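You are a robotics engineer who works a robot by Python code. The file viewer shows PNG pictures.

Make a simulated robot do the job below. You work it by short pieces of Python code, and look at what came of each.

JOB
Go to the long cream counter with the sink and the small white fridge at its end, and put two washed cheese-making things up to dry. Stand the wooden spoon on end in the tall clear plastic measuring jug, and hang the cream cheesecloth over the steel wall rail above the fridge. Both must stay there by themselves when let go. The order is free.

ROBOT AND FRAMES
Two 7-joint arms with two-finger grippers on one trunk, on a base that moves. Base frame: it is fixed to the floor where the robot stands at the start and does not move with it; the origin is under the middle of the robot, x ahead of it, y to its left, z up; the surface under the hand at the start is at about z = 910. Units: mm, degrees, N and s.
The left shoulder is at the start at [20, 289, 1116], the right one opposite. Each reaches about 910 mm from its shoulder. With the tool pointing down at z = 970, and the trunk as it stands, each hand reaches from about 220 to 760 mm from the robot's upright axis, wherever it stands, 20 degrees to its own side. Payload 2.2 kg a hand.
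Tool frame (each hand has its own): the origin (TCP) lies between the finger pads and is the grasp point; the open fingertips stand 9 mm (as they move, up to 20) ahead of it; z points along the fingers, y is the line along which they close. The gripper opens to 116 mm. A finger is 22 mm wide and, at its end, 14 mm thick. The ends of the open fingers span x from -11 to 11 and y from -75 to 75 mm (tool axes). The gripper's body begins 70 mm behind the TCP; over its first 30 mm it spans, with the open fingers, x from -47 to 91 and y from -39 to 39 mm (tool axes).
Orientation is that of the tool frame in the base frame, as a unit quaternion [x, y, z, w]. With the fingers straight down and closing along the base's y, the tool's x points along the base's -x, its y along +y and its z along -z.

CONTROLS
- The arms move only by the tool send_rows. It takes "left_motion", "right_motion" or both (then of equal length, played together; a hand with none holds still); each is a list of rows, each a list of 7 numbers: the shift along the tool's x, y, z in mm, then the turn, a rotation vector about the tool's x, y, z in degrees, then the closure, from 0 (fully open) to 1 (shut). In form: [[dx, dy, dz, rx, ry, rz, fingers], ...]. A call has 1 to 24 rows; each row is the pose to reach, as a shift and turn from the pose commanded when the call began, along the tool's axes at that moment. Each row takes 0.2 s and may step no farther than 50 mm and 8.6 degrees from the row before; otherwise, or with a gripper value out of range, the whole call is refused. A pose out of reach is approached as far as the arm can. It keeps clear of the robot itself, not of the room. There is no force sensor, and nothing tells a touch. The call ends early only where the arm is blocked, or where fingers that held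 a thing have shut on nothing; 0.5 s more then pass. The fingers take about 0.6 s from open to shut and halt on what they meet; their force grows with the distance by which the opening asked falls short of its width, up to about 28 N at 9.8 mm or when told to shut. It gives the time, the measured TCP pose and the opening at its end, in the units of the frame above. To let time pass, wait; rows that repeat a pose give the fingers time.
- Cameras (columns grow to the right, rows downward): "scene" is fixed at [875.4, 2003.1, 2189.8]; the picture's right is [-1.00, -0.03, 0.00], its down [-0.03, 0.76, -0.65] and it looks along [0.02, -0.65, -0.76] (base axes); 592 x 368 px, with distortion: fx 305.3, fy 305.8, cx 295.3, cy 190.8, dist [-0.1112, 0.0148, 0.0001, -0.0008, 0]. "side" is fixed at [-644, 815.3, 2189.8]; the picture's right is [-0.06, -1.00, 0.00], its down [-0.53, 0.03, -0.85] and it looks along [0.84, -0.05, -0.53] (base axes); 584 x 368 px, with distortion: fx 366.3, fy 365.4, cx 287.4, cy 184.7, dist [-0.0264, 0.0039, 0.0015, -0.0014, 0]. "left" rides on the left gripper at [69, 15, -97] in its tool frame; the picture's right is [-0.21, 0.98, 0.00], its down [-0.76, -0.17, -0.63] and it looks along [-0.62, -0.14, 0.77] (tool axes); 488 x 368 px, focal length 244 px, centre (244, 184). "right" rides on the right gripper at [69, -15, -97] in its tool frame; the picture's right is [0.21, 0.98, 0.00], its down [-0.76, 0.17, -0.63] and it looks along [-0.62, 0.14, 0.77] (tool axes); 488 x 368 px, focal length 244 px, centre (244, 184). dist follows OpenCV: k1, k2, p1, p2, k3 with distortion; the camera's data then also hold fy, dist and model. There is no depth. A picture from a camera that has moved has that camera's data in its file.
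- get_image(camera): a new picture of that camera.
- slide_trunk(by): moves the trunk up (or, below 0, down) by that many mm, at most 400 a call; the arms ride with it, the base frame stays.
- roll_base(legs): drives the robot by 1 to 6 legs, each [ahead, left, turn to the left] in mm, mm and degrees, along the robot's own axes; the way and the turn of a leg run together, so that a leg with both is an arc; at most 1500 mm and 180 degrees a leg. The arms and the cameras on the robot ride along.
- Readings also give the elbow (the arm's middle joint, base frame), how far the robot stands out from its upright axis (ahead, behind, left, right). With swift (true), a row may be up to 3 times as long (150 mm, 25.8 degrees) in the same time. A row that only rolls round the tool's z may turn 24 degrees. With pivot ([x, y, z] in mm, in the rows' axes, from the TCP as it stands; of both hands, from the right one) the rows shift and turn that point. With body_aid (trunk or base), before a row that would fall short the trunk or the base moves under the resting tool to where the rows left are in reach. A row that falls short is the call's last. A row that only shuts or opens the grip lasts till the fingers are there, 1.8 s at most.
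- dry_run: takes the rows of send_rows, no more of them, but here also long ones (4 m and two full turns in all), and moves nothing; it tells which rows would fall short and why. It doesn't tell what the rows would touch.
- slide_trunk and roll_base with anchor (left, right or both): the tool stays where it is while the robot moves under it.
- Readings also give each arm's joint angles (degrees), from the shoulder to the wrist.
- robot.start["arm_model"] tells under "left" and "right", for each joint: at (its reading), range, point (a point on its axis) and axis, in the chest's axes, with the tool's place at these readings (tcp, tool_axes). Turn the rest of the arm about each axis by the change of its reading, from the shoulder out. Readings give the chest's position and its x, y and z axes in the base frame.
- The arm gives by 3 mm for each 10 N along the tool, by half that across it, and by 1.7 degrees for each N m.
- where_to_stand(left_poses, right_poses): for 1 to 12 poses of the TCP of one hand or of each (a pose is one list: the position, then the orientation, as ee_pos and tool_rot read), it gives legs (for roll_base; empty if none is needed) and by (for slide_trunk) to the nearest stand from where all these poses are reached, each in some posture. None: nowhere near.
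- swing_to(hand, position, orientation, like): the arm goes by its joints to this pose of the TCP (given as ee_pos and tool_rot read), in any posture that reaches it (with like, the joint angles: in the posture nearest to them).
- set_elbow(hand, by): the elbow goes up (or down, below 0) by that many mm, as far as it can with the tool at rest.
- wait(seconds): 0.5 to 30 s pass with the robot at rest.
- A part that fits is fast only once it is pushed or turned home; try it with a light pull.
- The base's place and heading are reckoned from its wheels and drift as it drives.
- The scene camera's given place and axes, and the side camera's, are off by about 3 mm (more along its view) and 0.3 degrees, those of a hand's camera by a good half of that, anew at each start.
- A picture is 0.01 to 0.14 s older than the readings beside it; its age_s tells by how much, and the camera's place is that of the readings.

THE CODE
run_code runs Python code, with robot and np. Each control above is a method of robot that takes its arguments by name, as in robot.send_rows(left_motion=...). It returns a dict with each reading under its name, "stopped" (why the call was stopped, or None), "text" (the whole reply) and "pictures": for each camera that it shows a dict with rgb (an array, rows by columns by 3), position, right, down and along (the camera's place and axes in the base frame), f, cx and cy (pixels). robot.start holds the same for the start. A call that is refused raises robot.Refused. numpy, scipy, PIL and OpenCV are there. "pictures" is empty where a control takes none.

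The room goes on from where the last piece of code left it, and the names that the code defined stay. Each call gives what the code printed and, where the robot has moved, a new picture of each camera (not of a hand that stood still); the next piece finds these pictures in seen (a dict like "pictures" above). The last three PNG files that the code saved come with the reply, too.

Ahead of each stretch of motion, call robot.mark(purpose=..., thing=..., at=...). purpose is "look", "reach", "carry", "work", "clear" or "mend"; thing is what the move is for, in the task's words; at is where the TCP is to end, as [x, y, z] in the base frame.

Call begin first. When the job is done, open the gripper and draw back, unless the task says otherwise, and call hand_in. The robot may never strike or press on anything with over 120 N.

Request:
begin()

```text
The code runs in /workdir/runs/start0.
time: 0.0
left_ee_pos: [417.1, 404.1, 1146.9]
left_tool_rot: [0.0, 1.0, -0.001, -0.001]
left_gripper_width: 113.9
left_joint angles: [170.1, 0.4, -17.9, 105.1, 3.0, -65.3, -18.9]
left_elbow: [110.5, 301.6, 1469.1]
right_ee_pos: [474.4, 9.9, 1205.1]
right_tool_rot: [0.0, 1.0, -0.001, 0.0]
right_gripper_width: 114.2
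right_joint angles: [153.4, -11.6, 36.1, 67.8, -6.9, -83.9, 37.9]
right_elbow: [198.8, -197.2, 1420.3]
trunk travel left (down, up): [-259.0, 231.0]
robot x, y, heading: [-0.6, 0.9, -0.0]
stands out: [528.0, 275.0, 480.0, 354.0]
chest position: [3.7, 1.6, 1114.4]
chest axes: [[1.0, 0.0, -0.0033], [0.0, 1.0, -0.0019], [0.0033, 0.0019, 1.0]]
at 0 s; pictures: scene, right, left, side
```

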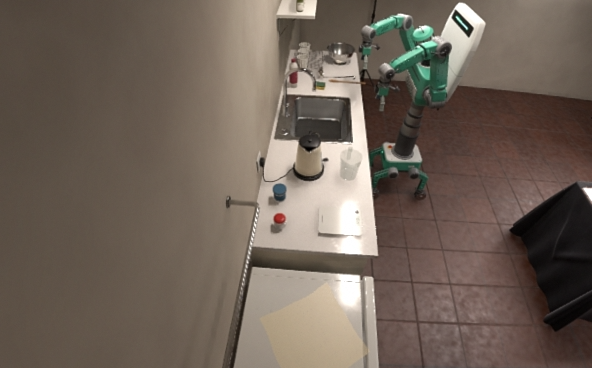

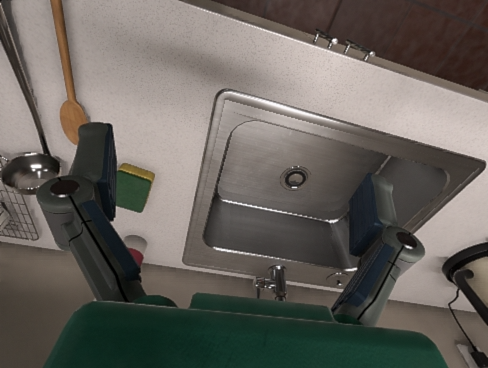

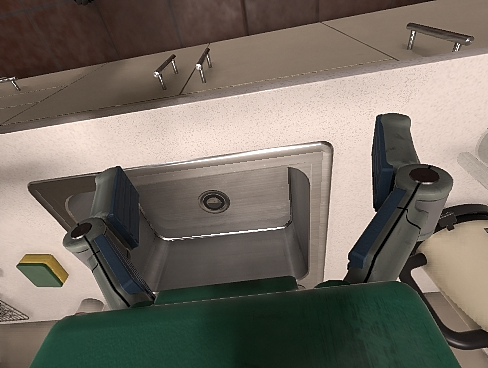

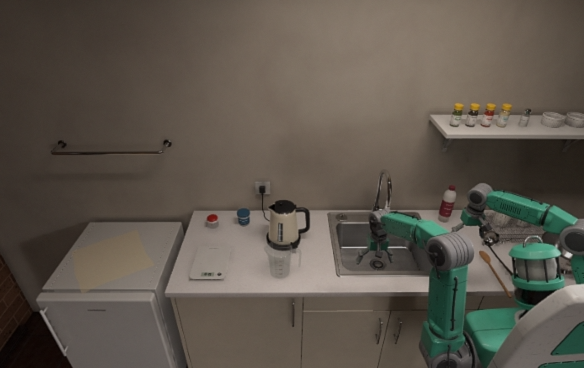

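```python
from PIL import Image
import cv2, json
print(robot.start.keys())
for k,v in robot.start.items():
    if k not in ('pictures',): print(k, v)
P=robot.start['pictures']
for k,v in P.items():
    print(k,{a:(b if a!='rgb' else b.shape) for a,b in v.items()})
def crop(p,box,s,name):
    im=Image.fromarray(p['rgb']).crop(box)
    im=im.resize((int(im.width*s),int(im.height*s)),Image.BICUBIC); im.save(name)
crop(P['scene'],(0,0,592,368),3,'a.png')
crop(P['side'],(0,0,584,368),3,'b.png')
crop(P['right'],(0,0,488,368),3,'c.png')
```

```text
dict_keys(['stopped', 'text', 'time', 'left_ee_pos', 'left_tool_rot', 'left_gripper_width', 'left_joint angles', 'left_elbow', 'right_ee_pos', 'right_tool_rot', 'right_gripper_width', 'right_joint angles', 'right_elbow', 'trunk travel left (down, up)', 'robot x, y, heading', 'stands out', 'chest position', 'chest axes', 'pictures', 'arm_model'])
stopped None
text time: 0.0
left_ee_pos: [417.1, 404.1, 1146.9]
left_tool_rot: [0.0, 1.0, -0.001, -0.001]
left_gripper_width: 113.9
left_joint angles: [170.1, 0.4, -17.9, 105.1, 3.0, -65.3, -18.9]
left_elbow: [110.5, 301.6, 1469.1]
right_ee_pos: [474.4, 9.9, 1205.1]
right_tool_rot: [0.0, 1.0, -0.001, 0.0]
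right_gripper_width: 114.2
right_joint angles: [153.4, -11.6, 36.1, 67.8, -6.9, -83.9, 37.9]
right_elbow: [198.8, -197.2, 1420.3]
trunk travel left (down, up): [-259.0, 231.0]
robot x, y, heading: [-0.6, 0.9, -0.0]
stands out: [528.0, 275.0, 480.0, 354.0]
chest position: [3.7, 1.6, 1114.4]
chest axes: [[1.0, 0.0, -0.0033], [0.0, 1.0, -0.0019], [0.0033, 0.0019, 1.0]]
time 0.0
left_ee_pos [417.1, 404.1, 1146.9]
left_tool_rot [0.0, 1.0, -0.001, -0.001]
left_gripper_width 113.9
left_joint angles [170.1, 0.4, -17.9, 105.1, 3.0, -65.3, -18.9]
left_elbow [110.5, 301.6, 1469.1]
right_ee_pos [474.4, 9.9, 1205.1]
right_tool_rot [0.0, 1.0, -0.001, 0.0]
right_gripper_width 114.2
right_joint angles [153.4, -11.6, 36.1, 67.8, -6.9, -83.9, 37.9]
right_elbow [198.8, -197.2, 1420.3]
trunk travel left (down, up) [-259.0, 231.0]
robot x, y, heading [-0.6, 0.9, -0.0]
stands out [528.0, 275.0, 480.0, 354.0]
chest position [3.7, 1.6, 1114.4]
chest axes [[1.0, 0.0, -0.0033], [0.0, 1.0, -0.0019], [0.0033, 0.0019, 1.0]]
arm_model {'left': {'at': [170.1, 0.36, -17.88, 105.08, 2.95, -65.27, -18.91], 'range': [[-66.0, 170.0], [-23.0, 147.0], [-147.0, 147.0], [2.0, 144.0], [-164.0, 164.0], [-115.0, 115.0], [-172.0, 172.0]], 'point': [[16.3, 213.5, 1.5], [16.3, 286.4, 1.6], [34.7, 286.9, 109.3], [107.1, 297.6, 355.4], [212.4, 332.0, 339.4], [409.3, 399.6, 245.1], [409.6, 399.7, 190.1]], 'axis': [[0.0, -1.0, -0.0019], [-0.9857, -0.0003, 0.1687], [-0.1687, -0.0044, -0.9857], [-0.3036, 0.9516, 0.0477], [-0.8616, -0.2956, 0.4127], [0.3242, -0.946, -0.0008], [-0.0056, -0.0027, 1.0]], 'slides': [False, False, False, False, False, False, False], 'tcp': [410.4, 400.1, 37.5], 'tool_axes': [[-1.0, -0.0001, -0.0056], [-0.0001, 1.0, 0.0027], [0.0056, 0.0027, -1.0]]}, 'right': {'at': [153.35, -11.6, 36.12, 67.84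, -6.94, -83.92, 37.88], 'range': [[-66.0, 170.0], [-23.0, 147.0], [-147.0, 147.0], [2.0, 144.0], [-164.0, 164.0], [-115.0, 115.0], [-172.0, 172.0]], 'point': [[16.3, -217.8, 0.7], [16.3, -290.7, 0.5], [64.0, -269.0, 96.3], [196.2, -200.1, 305.3], [285.4, -135.5, 325.5], [464.8, 4.1, 302.7], [465.1, 4.3, 247.7]], 'axis': [[0.0, -1.0, -0.0019], [0.8952, 0.0009, -0.4456], [0.4365, 0.1994, 0.8773], [-0.6001, 0.791, 0.1188], [0.7854, 0.6109, -0.0997], [0.614, -0.7893, 0.0014], [0.0058, 0.0027, -1.0]], 'slides': [False, False, False, False, False, False, False], 'tcp': [466.0, 4.7, 95.1], 'tool_axes': [[-1.0, -0.0001, -0.0058], [-0.0001, 1.0, 0.0027], [0.0058, 0.0027, -1.0]]}}
scene {'position': array([ 875.4, 2003.1, 2189.8]), 'right': array([-0.9994, -0.0333,  0.    ]), 'down': array([-0.0253,  0.7605, -0.6488]), 'along': array([ 0.0216, -0.6485, -0.7609]), 'f': 305.3, 'cx': 295.3, 'cy': 190.8, 'fy': 305.8, 'dist': array([-1.112e-01,  1.480e-02,  1.000e-04, -8.000e-04,  0.000e+00]), 'model': 'radial', 'age_s': 0.066, 'rgb': (368, 592, 3)}
right {'position': array([ 403.8,   -6.5, 1302.5]), 'right': array([-0.2156,  0.9765, -0.0011]), 'down': array([0.7563, 0.1676, 0.6324]), 'along': array([ 0.6177,  0.1355, -0.7746]), 'f': 244.3, 'cx': 244.0, 'cy': 184.0, 'age_s': 0.032, 'rgb': (368, 488, 3)}
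left {'position': array([ 347.6,  419.4, 1243. ]), 'right': array([ 0.2155,  0.9765, -0.0015]), 'down': array([ 0.7577, -0.1662,  0.6311]), 'along': array([ 0.6159, -0.1372, -0.7758]), 'f': 244.3, 'cx': 244.0, 'cy': 184.0, 'age_s': 0.025, 'rgb': (368, 488, 3)}
side {'position': array([-644. ,  815.3, 2189.8]), 'right': array([-0.0596, -0.9982,  0.    ]), 'down': array([-0.5326,  0.0318, -0.8458]), 'along': array([ 0.8443, -0.0504, -0.5335]), 'f': 366.3, 'cx': 287.4, 'cy': 184.7, 'fy': 365.4, 'dist': array([-0.0264,  0.0039,  0.0015, -0.0014,  0.    ]), 'model': 'radial', 'age_s': 0.089, 'rgb': (368, 584, 3)}
at 0 s; pictures: a.png, b.png, c.png
```

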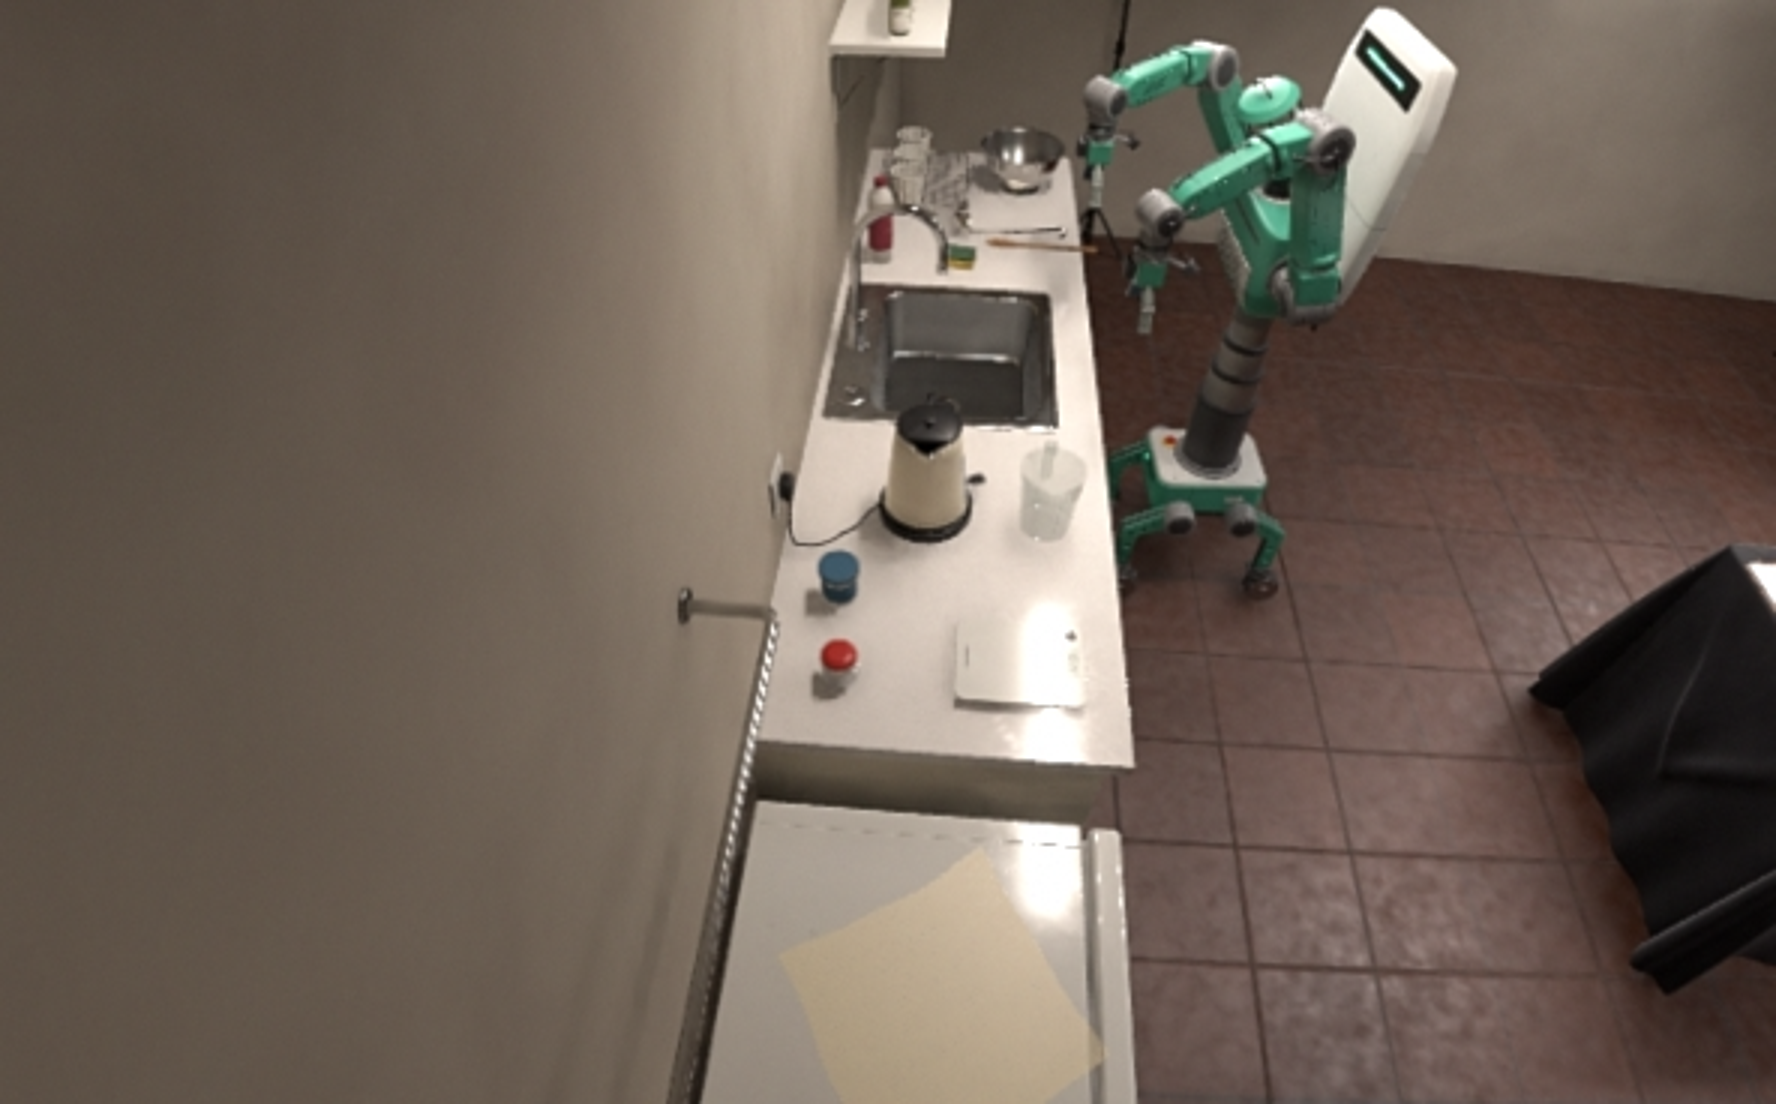

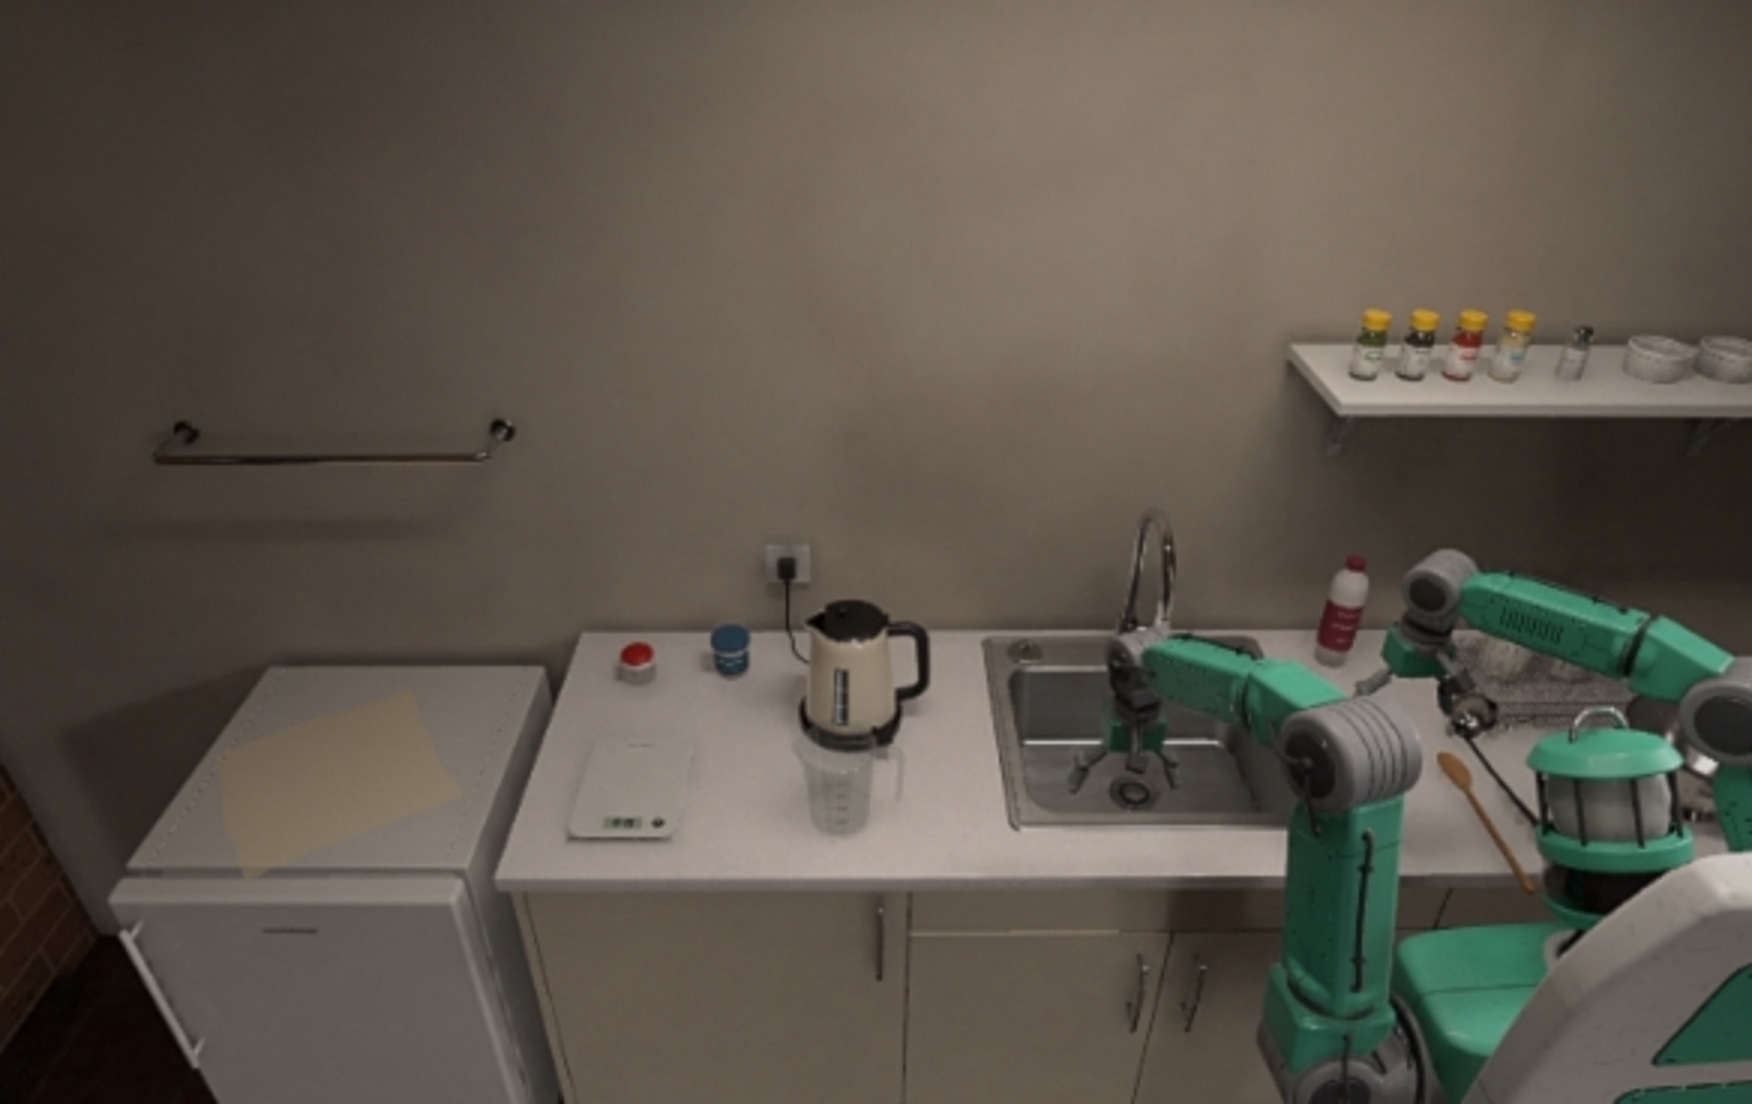

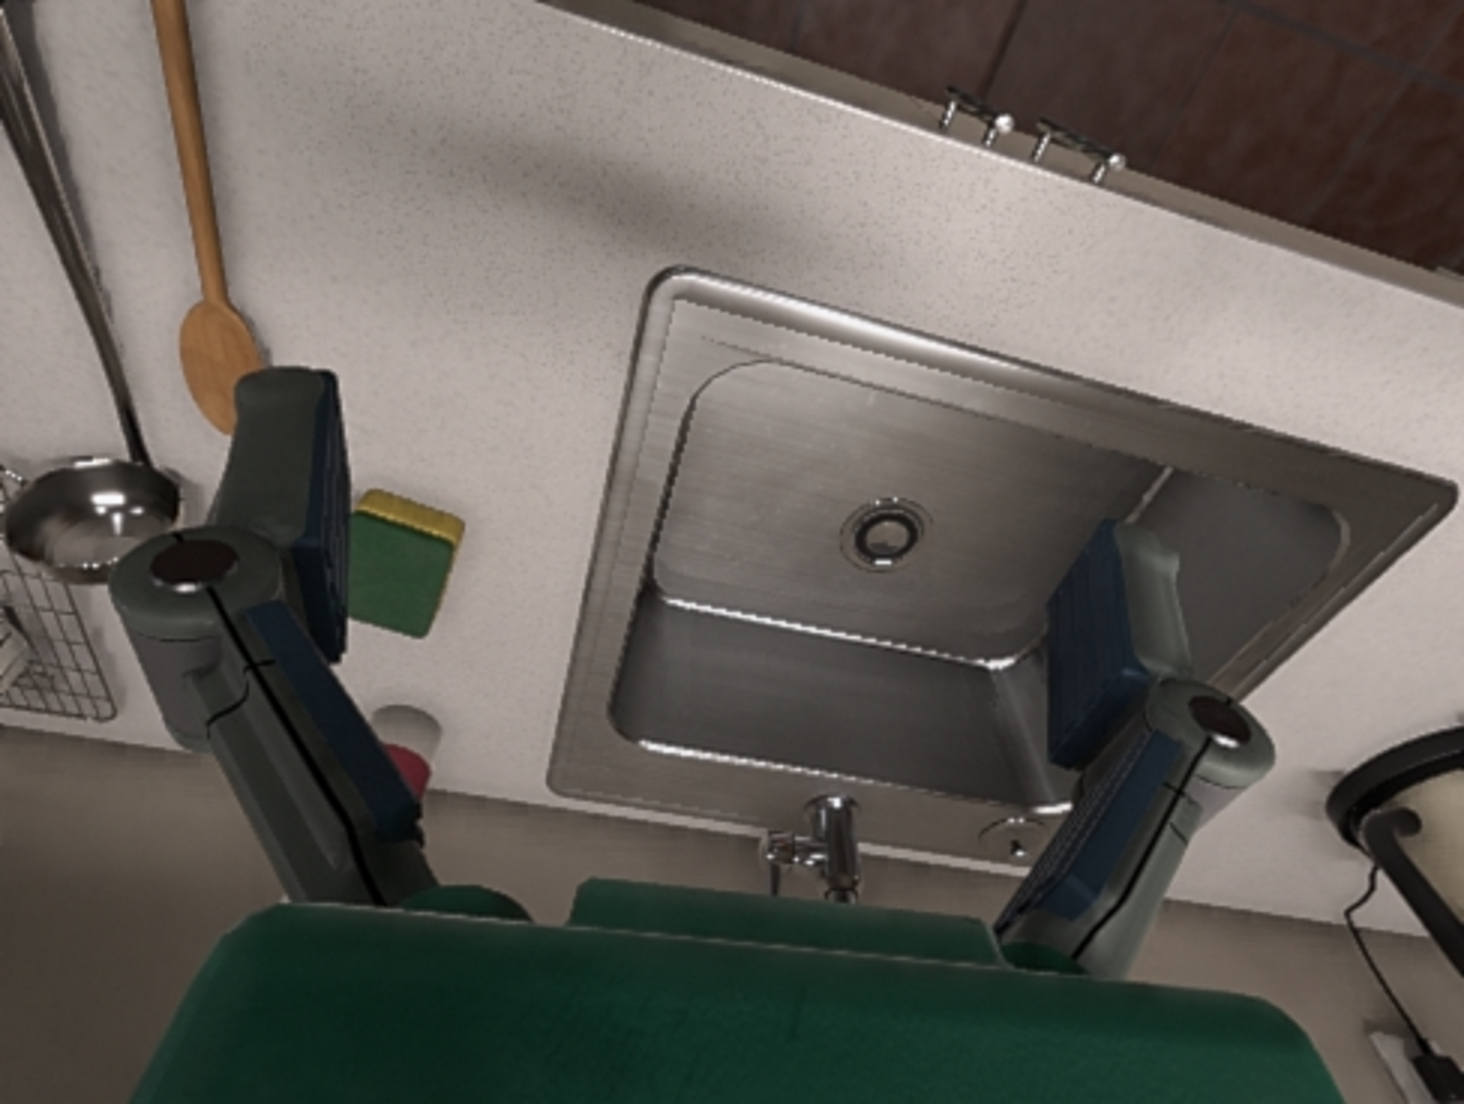

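```python
from scipy.spatial.transform import Rotation as Rot, Slerp
from PIL import ImageDraw
def Kd(p):
    K=np.array([[p['f'],0,p['cx']],[0,p.get('fy',p['f']),p['cy']],[0,0,1.]])
    return K,np.array(p.get('dist',np.zeros(5)),float)
def Rc(p):
    return np.array([p['right'],p['down'],p['along']],float)
def ray(p,u,v):
    K,d=Kd(p)
    x,y=cv2.undistortPointsIter(np.array([[[u,v]]],float),K,d,None,None,(3,100,1e-10))[0,0]
    r=Rc(p).T@np.array([x,y,1]); return np.array(p['position'],float),r/np.linalg.norm(r)
def onz(p,u,v,z):
    o,r=ray(p,u,v); return o+r*(z-o[2])/r[2]
def proj(p,X):
    K,d=Kd(p); X=np.atleast_2d(np.array(X,float))
    c=(X-p['position'])@Rc(p).T
    return cv2.projectPoints(c,np.zeros(3),np.zeros(3),K,d)[0][:,0]
def tri(*obs):
    A=np.zeros((3,3));b=np.zeros(3);rs=[]
    for p,u,v in obs:
        o,r=ray(p,u,v);M=np.eye(3)-np.outer(r,r);A+=M;b+=M@o;rs.append((o,M))
    X=np.linalg.solve(A,b)
    return X.round(1),[round(float(np.linalg.norm(M@(X-o))),1) for o,M in rs]
def avg(cam,n=6):
    ims=[]
    for i in range(n):
        r=robot.get_image(camera=cam); p=r['pictures'][cam]; ims.append(p['rgb'].astype(float))
    p=dict(p); p['rgb']=np.mean(ims,0).round().astype(np.uint8); return p
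def zoom(p,box,s,name,gain=1.0,step=10,pts=None,lo=0):
    a=np.clip((p['rgb'].astype(float)-lo)*gain,0,255).astype(np.uint8)
    im=Image.fromarray(a).crop(box)
    im=im.resize((int(im.width*s),int(im.height*s)),Image.BICUBIC)
    d=ImageDraw.Draw(im)
    # ticks in continuous coords (pixel i spans i..i+1)
    for u in range((box[0]//step+1)*step,box[2],step):
        x=(u-box[0])*s; d.line([(x,0),(x,8)],fill=(255,255,0)); d.text((x+2,8),str(u),fill=(255,255,0))
        for v in range((box[1]//step+1)*step,box[3],step):
            y=(v-box[1])*s; d.ellipse([x-1,y-1,x+1,y+1],fill=(0,255,255))
    for v in range((box[1]//step+1)*step,box[3],step):
        y=(v-box[1])*s; d.line([(0,y),(8,y)],fill=(255,255,0)); d.text((10,y-5),str(v),fill=(255,255,0))
    if pts is not None:
        for u,v in proj(p,pts):
            x=(u-box[0])*s;y=(v-box[1])*s; d.ellipse([x-2,y-2,x+2,y+2],fill=(255,0,0))
    im.save(name)
np.set_printoptions(suppress=True,precision=2)
S0={c:avg(c) for c in ['scene','side','right','left']}
zoom(S0['scene'],(300,55,390,105),14,'a.png')
zoom(S0['side'],(460,225,540,310),12,'b.png',gain=1.4)
zoom(S0['right'],(0,0,160,200),6,'c.png',gain=1.2)
```

```text
at 0 s; pictures: a.png, b.png, c.png
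```

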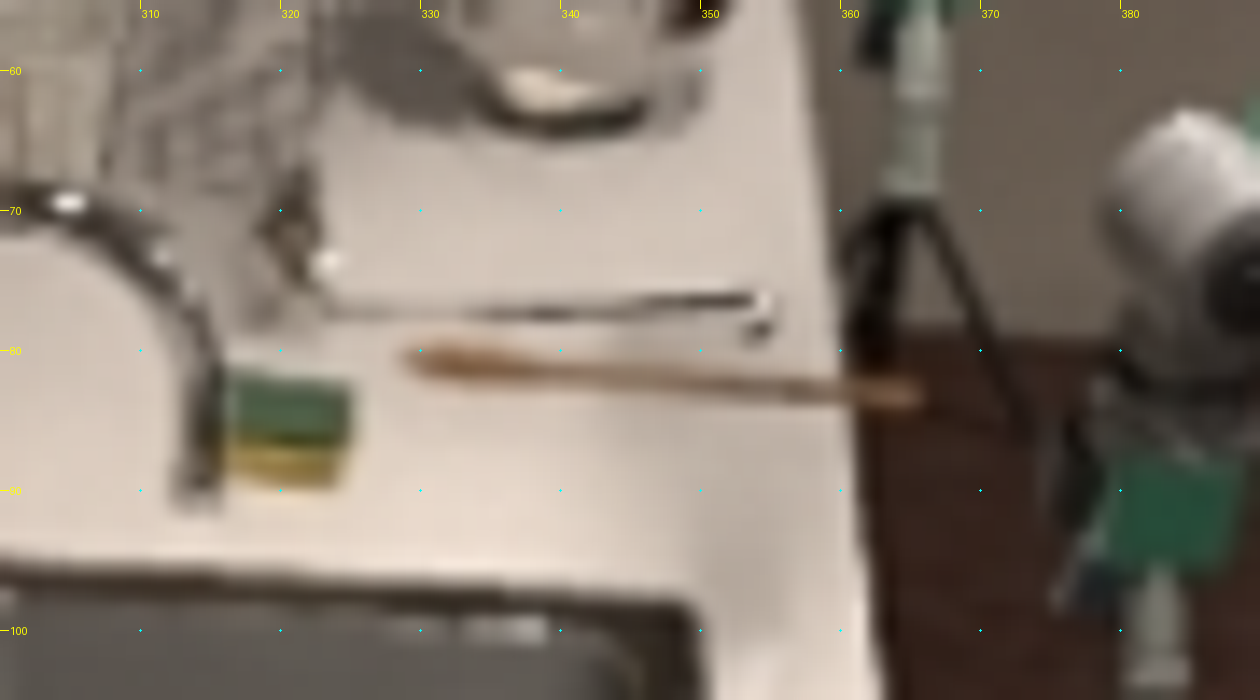

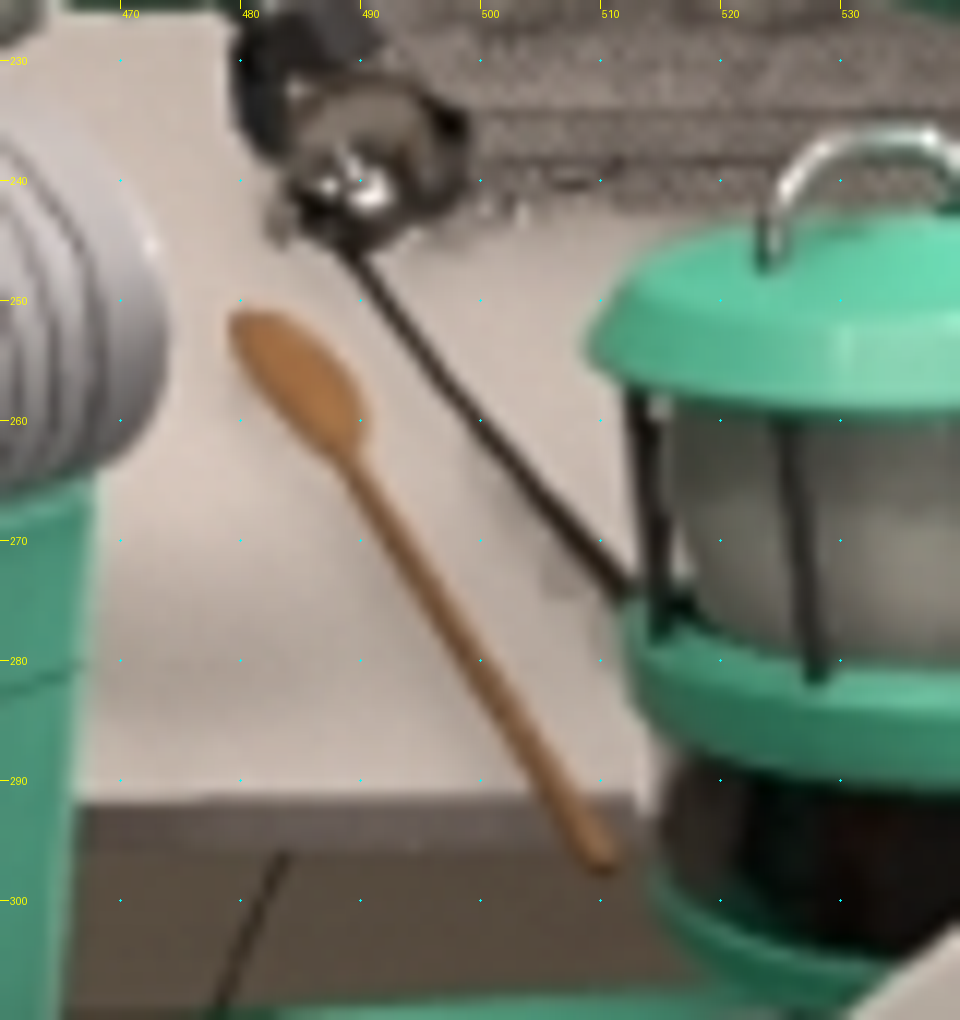

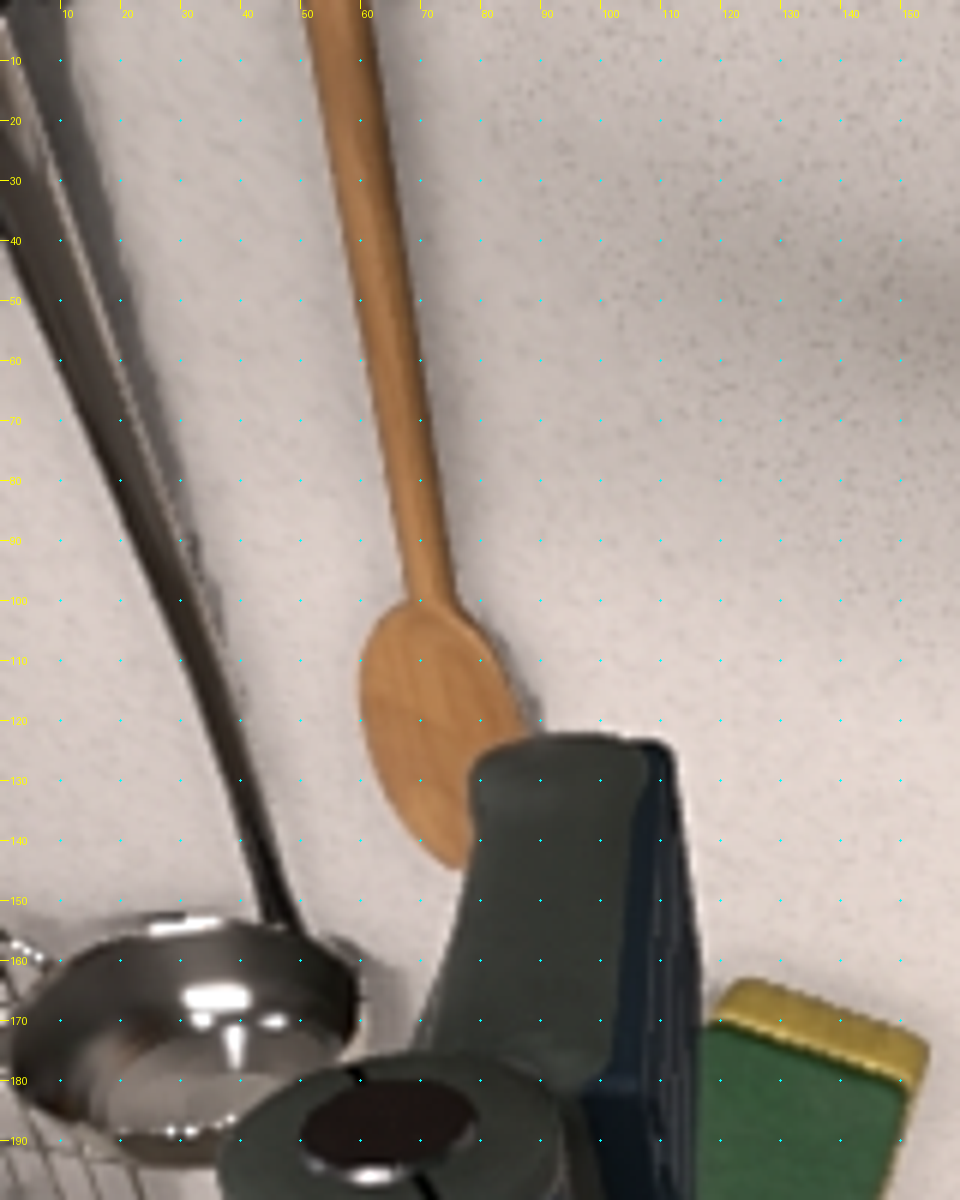

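```python
zoom(S0['scene'],(320,135,385,195),16,'a.png',gain=2.5,lo=140)
zoom(S0['side'],(250,225,320,300),14,'b.png',gain=2.2,lo=50)
zoom(S0['left'],(0,0,488,368),3,'c.png',gain=1.0,step=20)
```

```text
at 0 s; pictures: a.png, b.png, c.png
```

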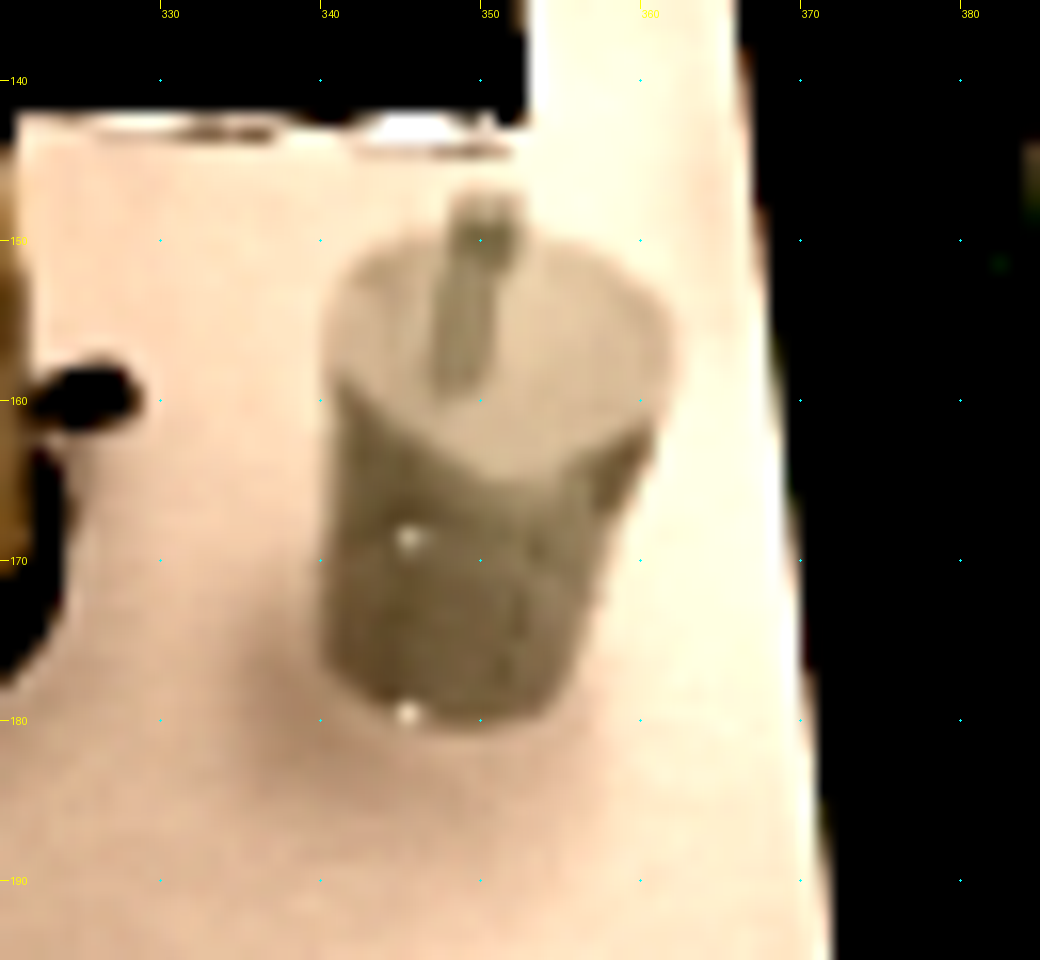

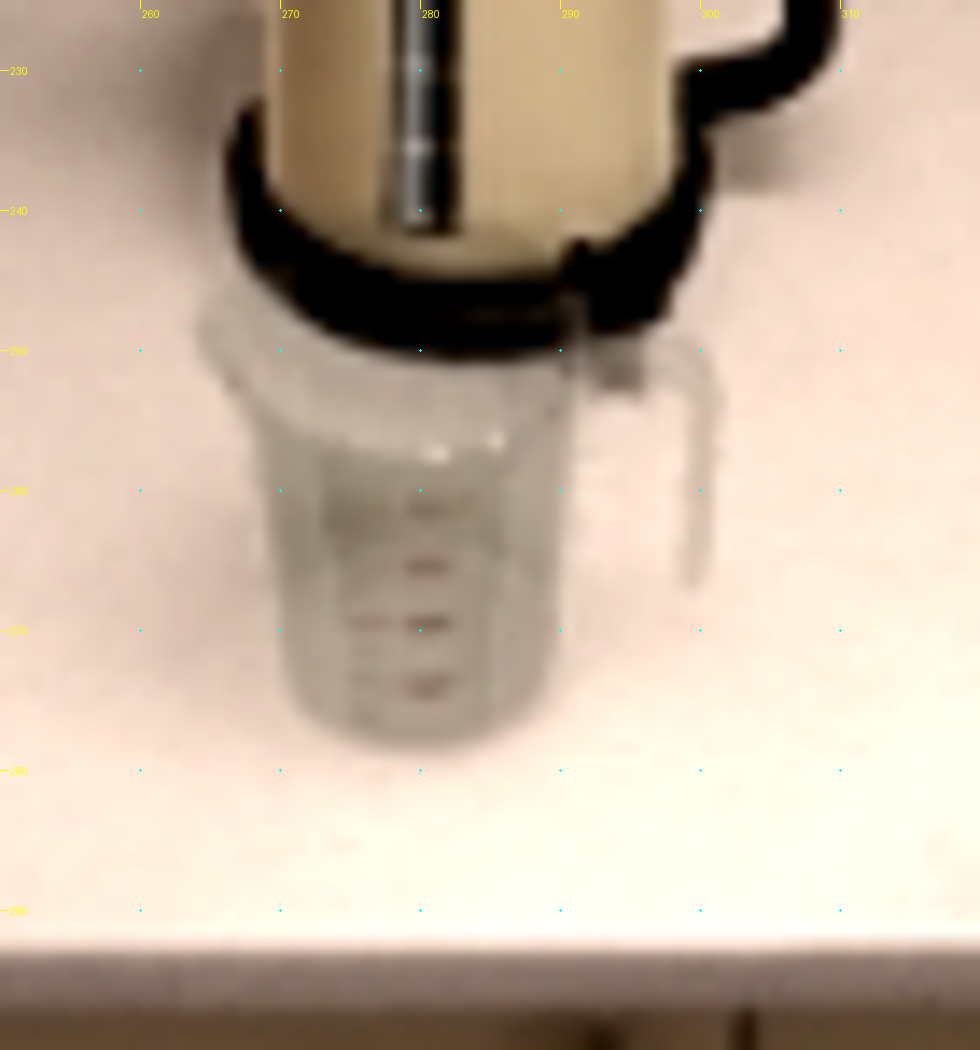

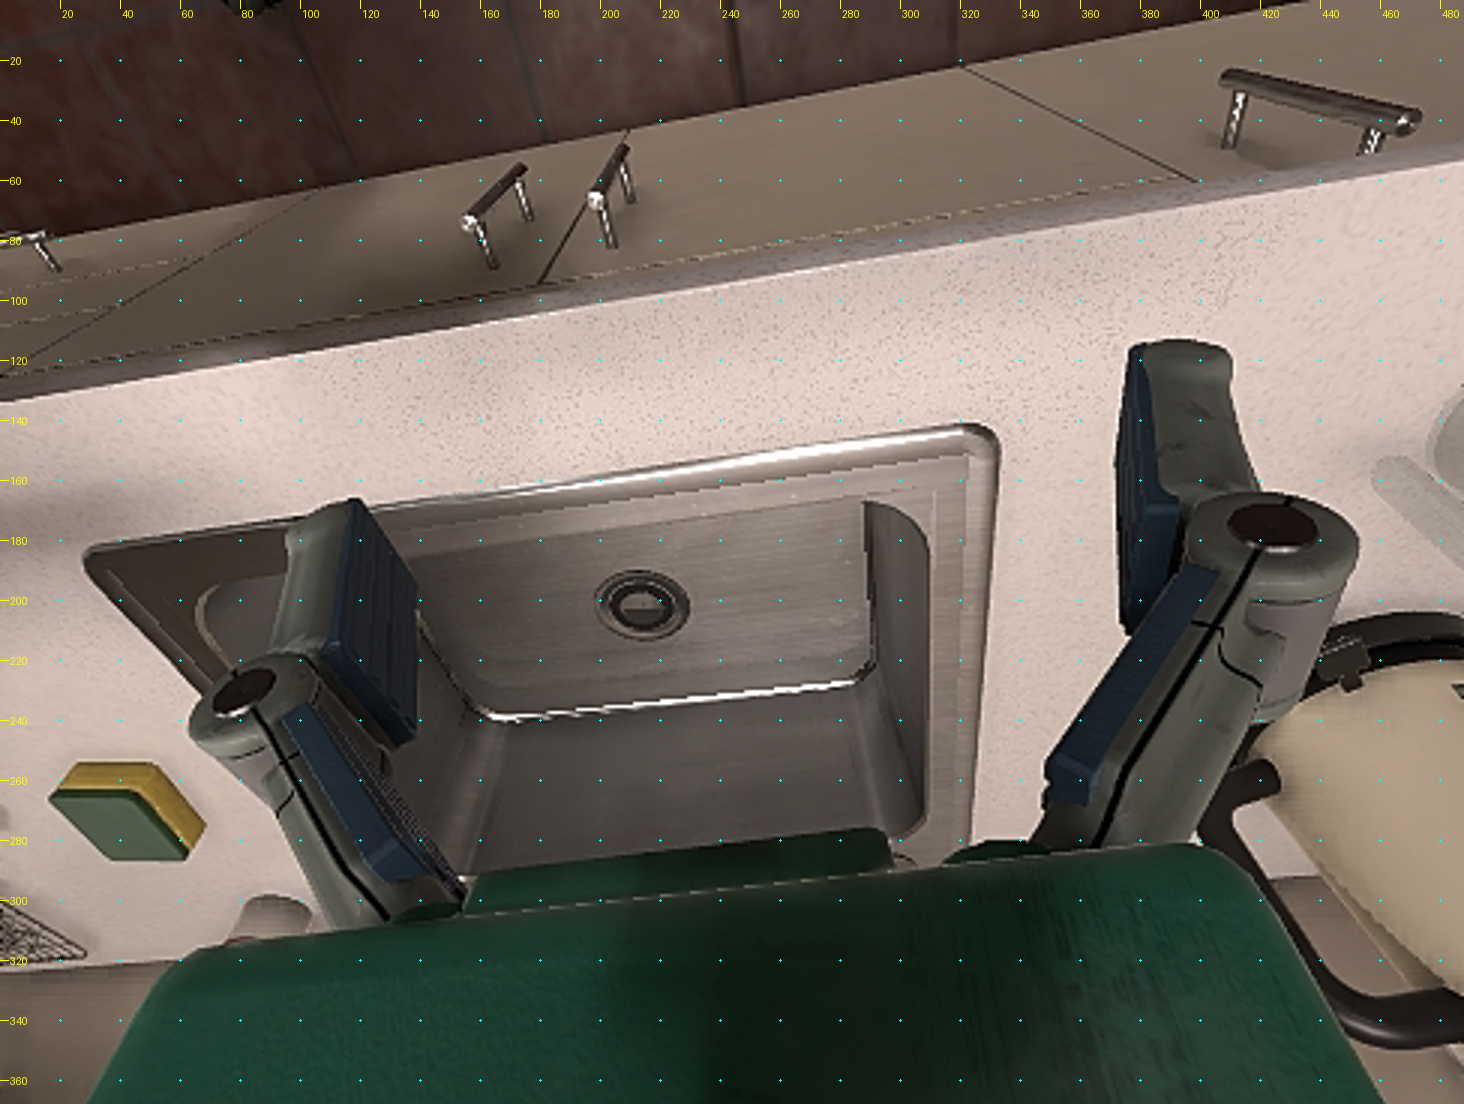

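```python
sc,sd,rr,ll=S0['scene'],S0['side'],S0['right'],S0['left']
print('spoon handle end',tri((sc,366,83.2),(sd,510.7,297.5)))
print('spoon tip',tri((sc,328.5,80.3),(sd,479.6,251.2),(rr,76.5,145)))
print('spoon neck',tri((sd,488.8,263.2),(rr,71.7,100.5)))
for z in (910,917):
    print(z,'neck',onz(rr,71.7,100.5,z),'top',onz(rr,56.2,0,z),'tip',onz(rr,76.5,145,z),'w',onz(rr,50.5,0,z),onz(rr,62,0,z))
    print(' side',onz(sd,510.7,297.5,z),onz(sd,488.8,263.2,z),onz(sd,479.6,251.2,z))
print('jug rim c',tri((sc,351.2,156.7),(sd,279.2,249.5)))
print('jug bottom',tri((sc,348,175),(sd,279.8,272)))
print('jug spout',tri((sc,352,165),(sd,264,248.5)))
print('sink corners', tri((rr,486.5,160),(ll,334,139.5)),tri((rr,218,85.5),(ll,23,183)))
print('drain', tri((rr,296,178.5),(ll,214,201.5),(sd,378,264.5)))
print('counter corner',tri((sc,378,255.5),(sd,165,292.5)), 'back',onz(sd,194,211,910))
print('counter edge',onz(rr,180,0,910),onz(rr,488,101,910),onz(ll,0,134,910),onz(ll,488,53.5,910),onz(sd,165,292.5,910),onz(sd,480,291.3,910))
zoom(sc,(210,180,390,368),6,'a.png',gain=1.2)
zoom(sd,(30,210,200,320),8,'b.png',gain=3,lo=40)
zoom(sd,(40,125,190,175),10,'c.png',gain=2.2)
```

```text
spoon handle end (array([ 379.7, -234.1,  918.4]), [1.0, 1.0])
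spoon tip (array([ 681.4, -248.4,  922. ]), [4.4, 6.8, 2.5])
spoon neck (array([ 612.8, -260.9,  896.1]), [3.6, 3.6])
910 neck [ 606.5  -248.54  910.  ] top [ 470.93 -239.29  910.  ] tip [ 693.1 -258.1  910. ] w [ 472.51 -246.44  910.  ] [ 469.33 -232.    910.  ]
 side [ 385.47 -239.94  910.  ] [ 598.94 -253.28  910.  ] [ 685.59 -250.81  910.  ]
917 neck [ 602.89 -244.23  917.  ] top [ 469.74 -235.13  917.  ] tip [ 687.94 -253.62  917.  ] w [ 471.29 -242.17  917.  ] [ 468.16 -227.98  917.  ]
 side [ 379.83 -234.17  917.  ] [ 592.14 -247.43  917.  ] [ 678.32 -244.98  917.  ]
jug rim c (array([ 610.6,  777.4, 1049. ]), [0.7, 0.7])
jug bottom (array([610. , 776.9, 904.9]), [0.4, 0.4])
jug spout (array([ 613.7,  846.8, 1055.1]), [0.1, 0.1])
sink corners (array([562.2, 516.8, 899.7]), [0.0, 0.0]) (array([530.1, -20.6, 908.2]), [2.2, 2.2])
drain (array([791.9, 232.3, 743.6]), [4.0, 3.9, 3.2])
counter corner (array([ 509.1, 1296.8,  908.8]), [2.8, 2.8]) back [1124.27 1260.05  910.  ]
counter edge [436.61 -83.88 910.  ] [461.42 411.08 910.  ] [438.12  21.89 910.  ] [475.01 696.36 910.  ] [ 510.34 1294.45  910.  ] [ 429.29 -119.94  910.  ]
at 0 s; pictures: a.png, b.png, c.png
```

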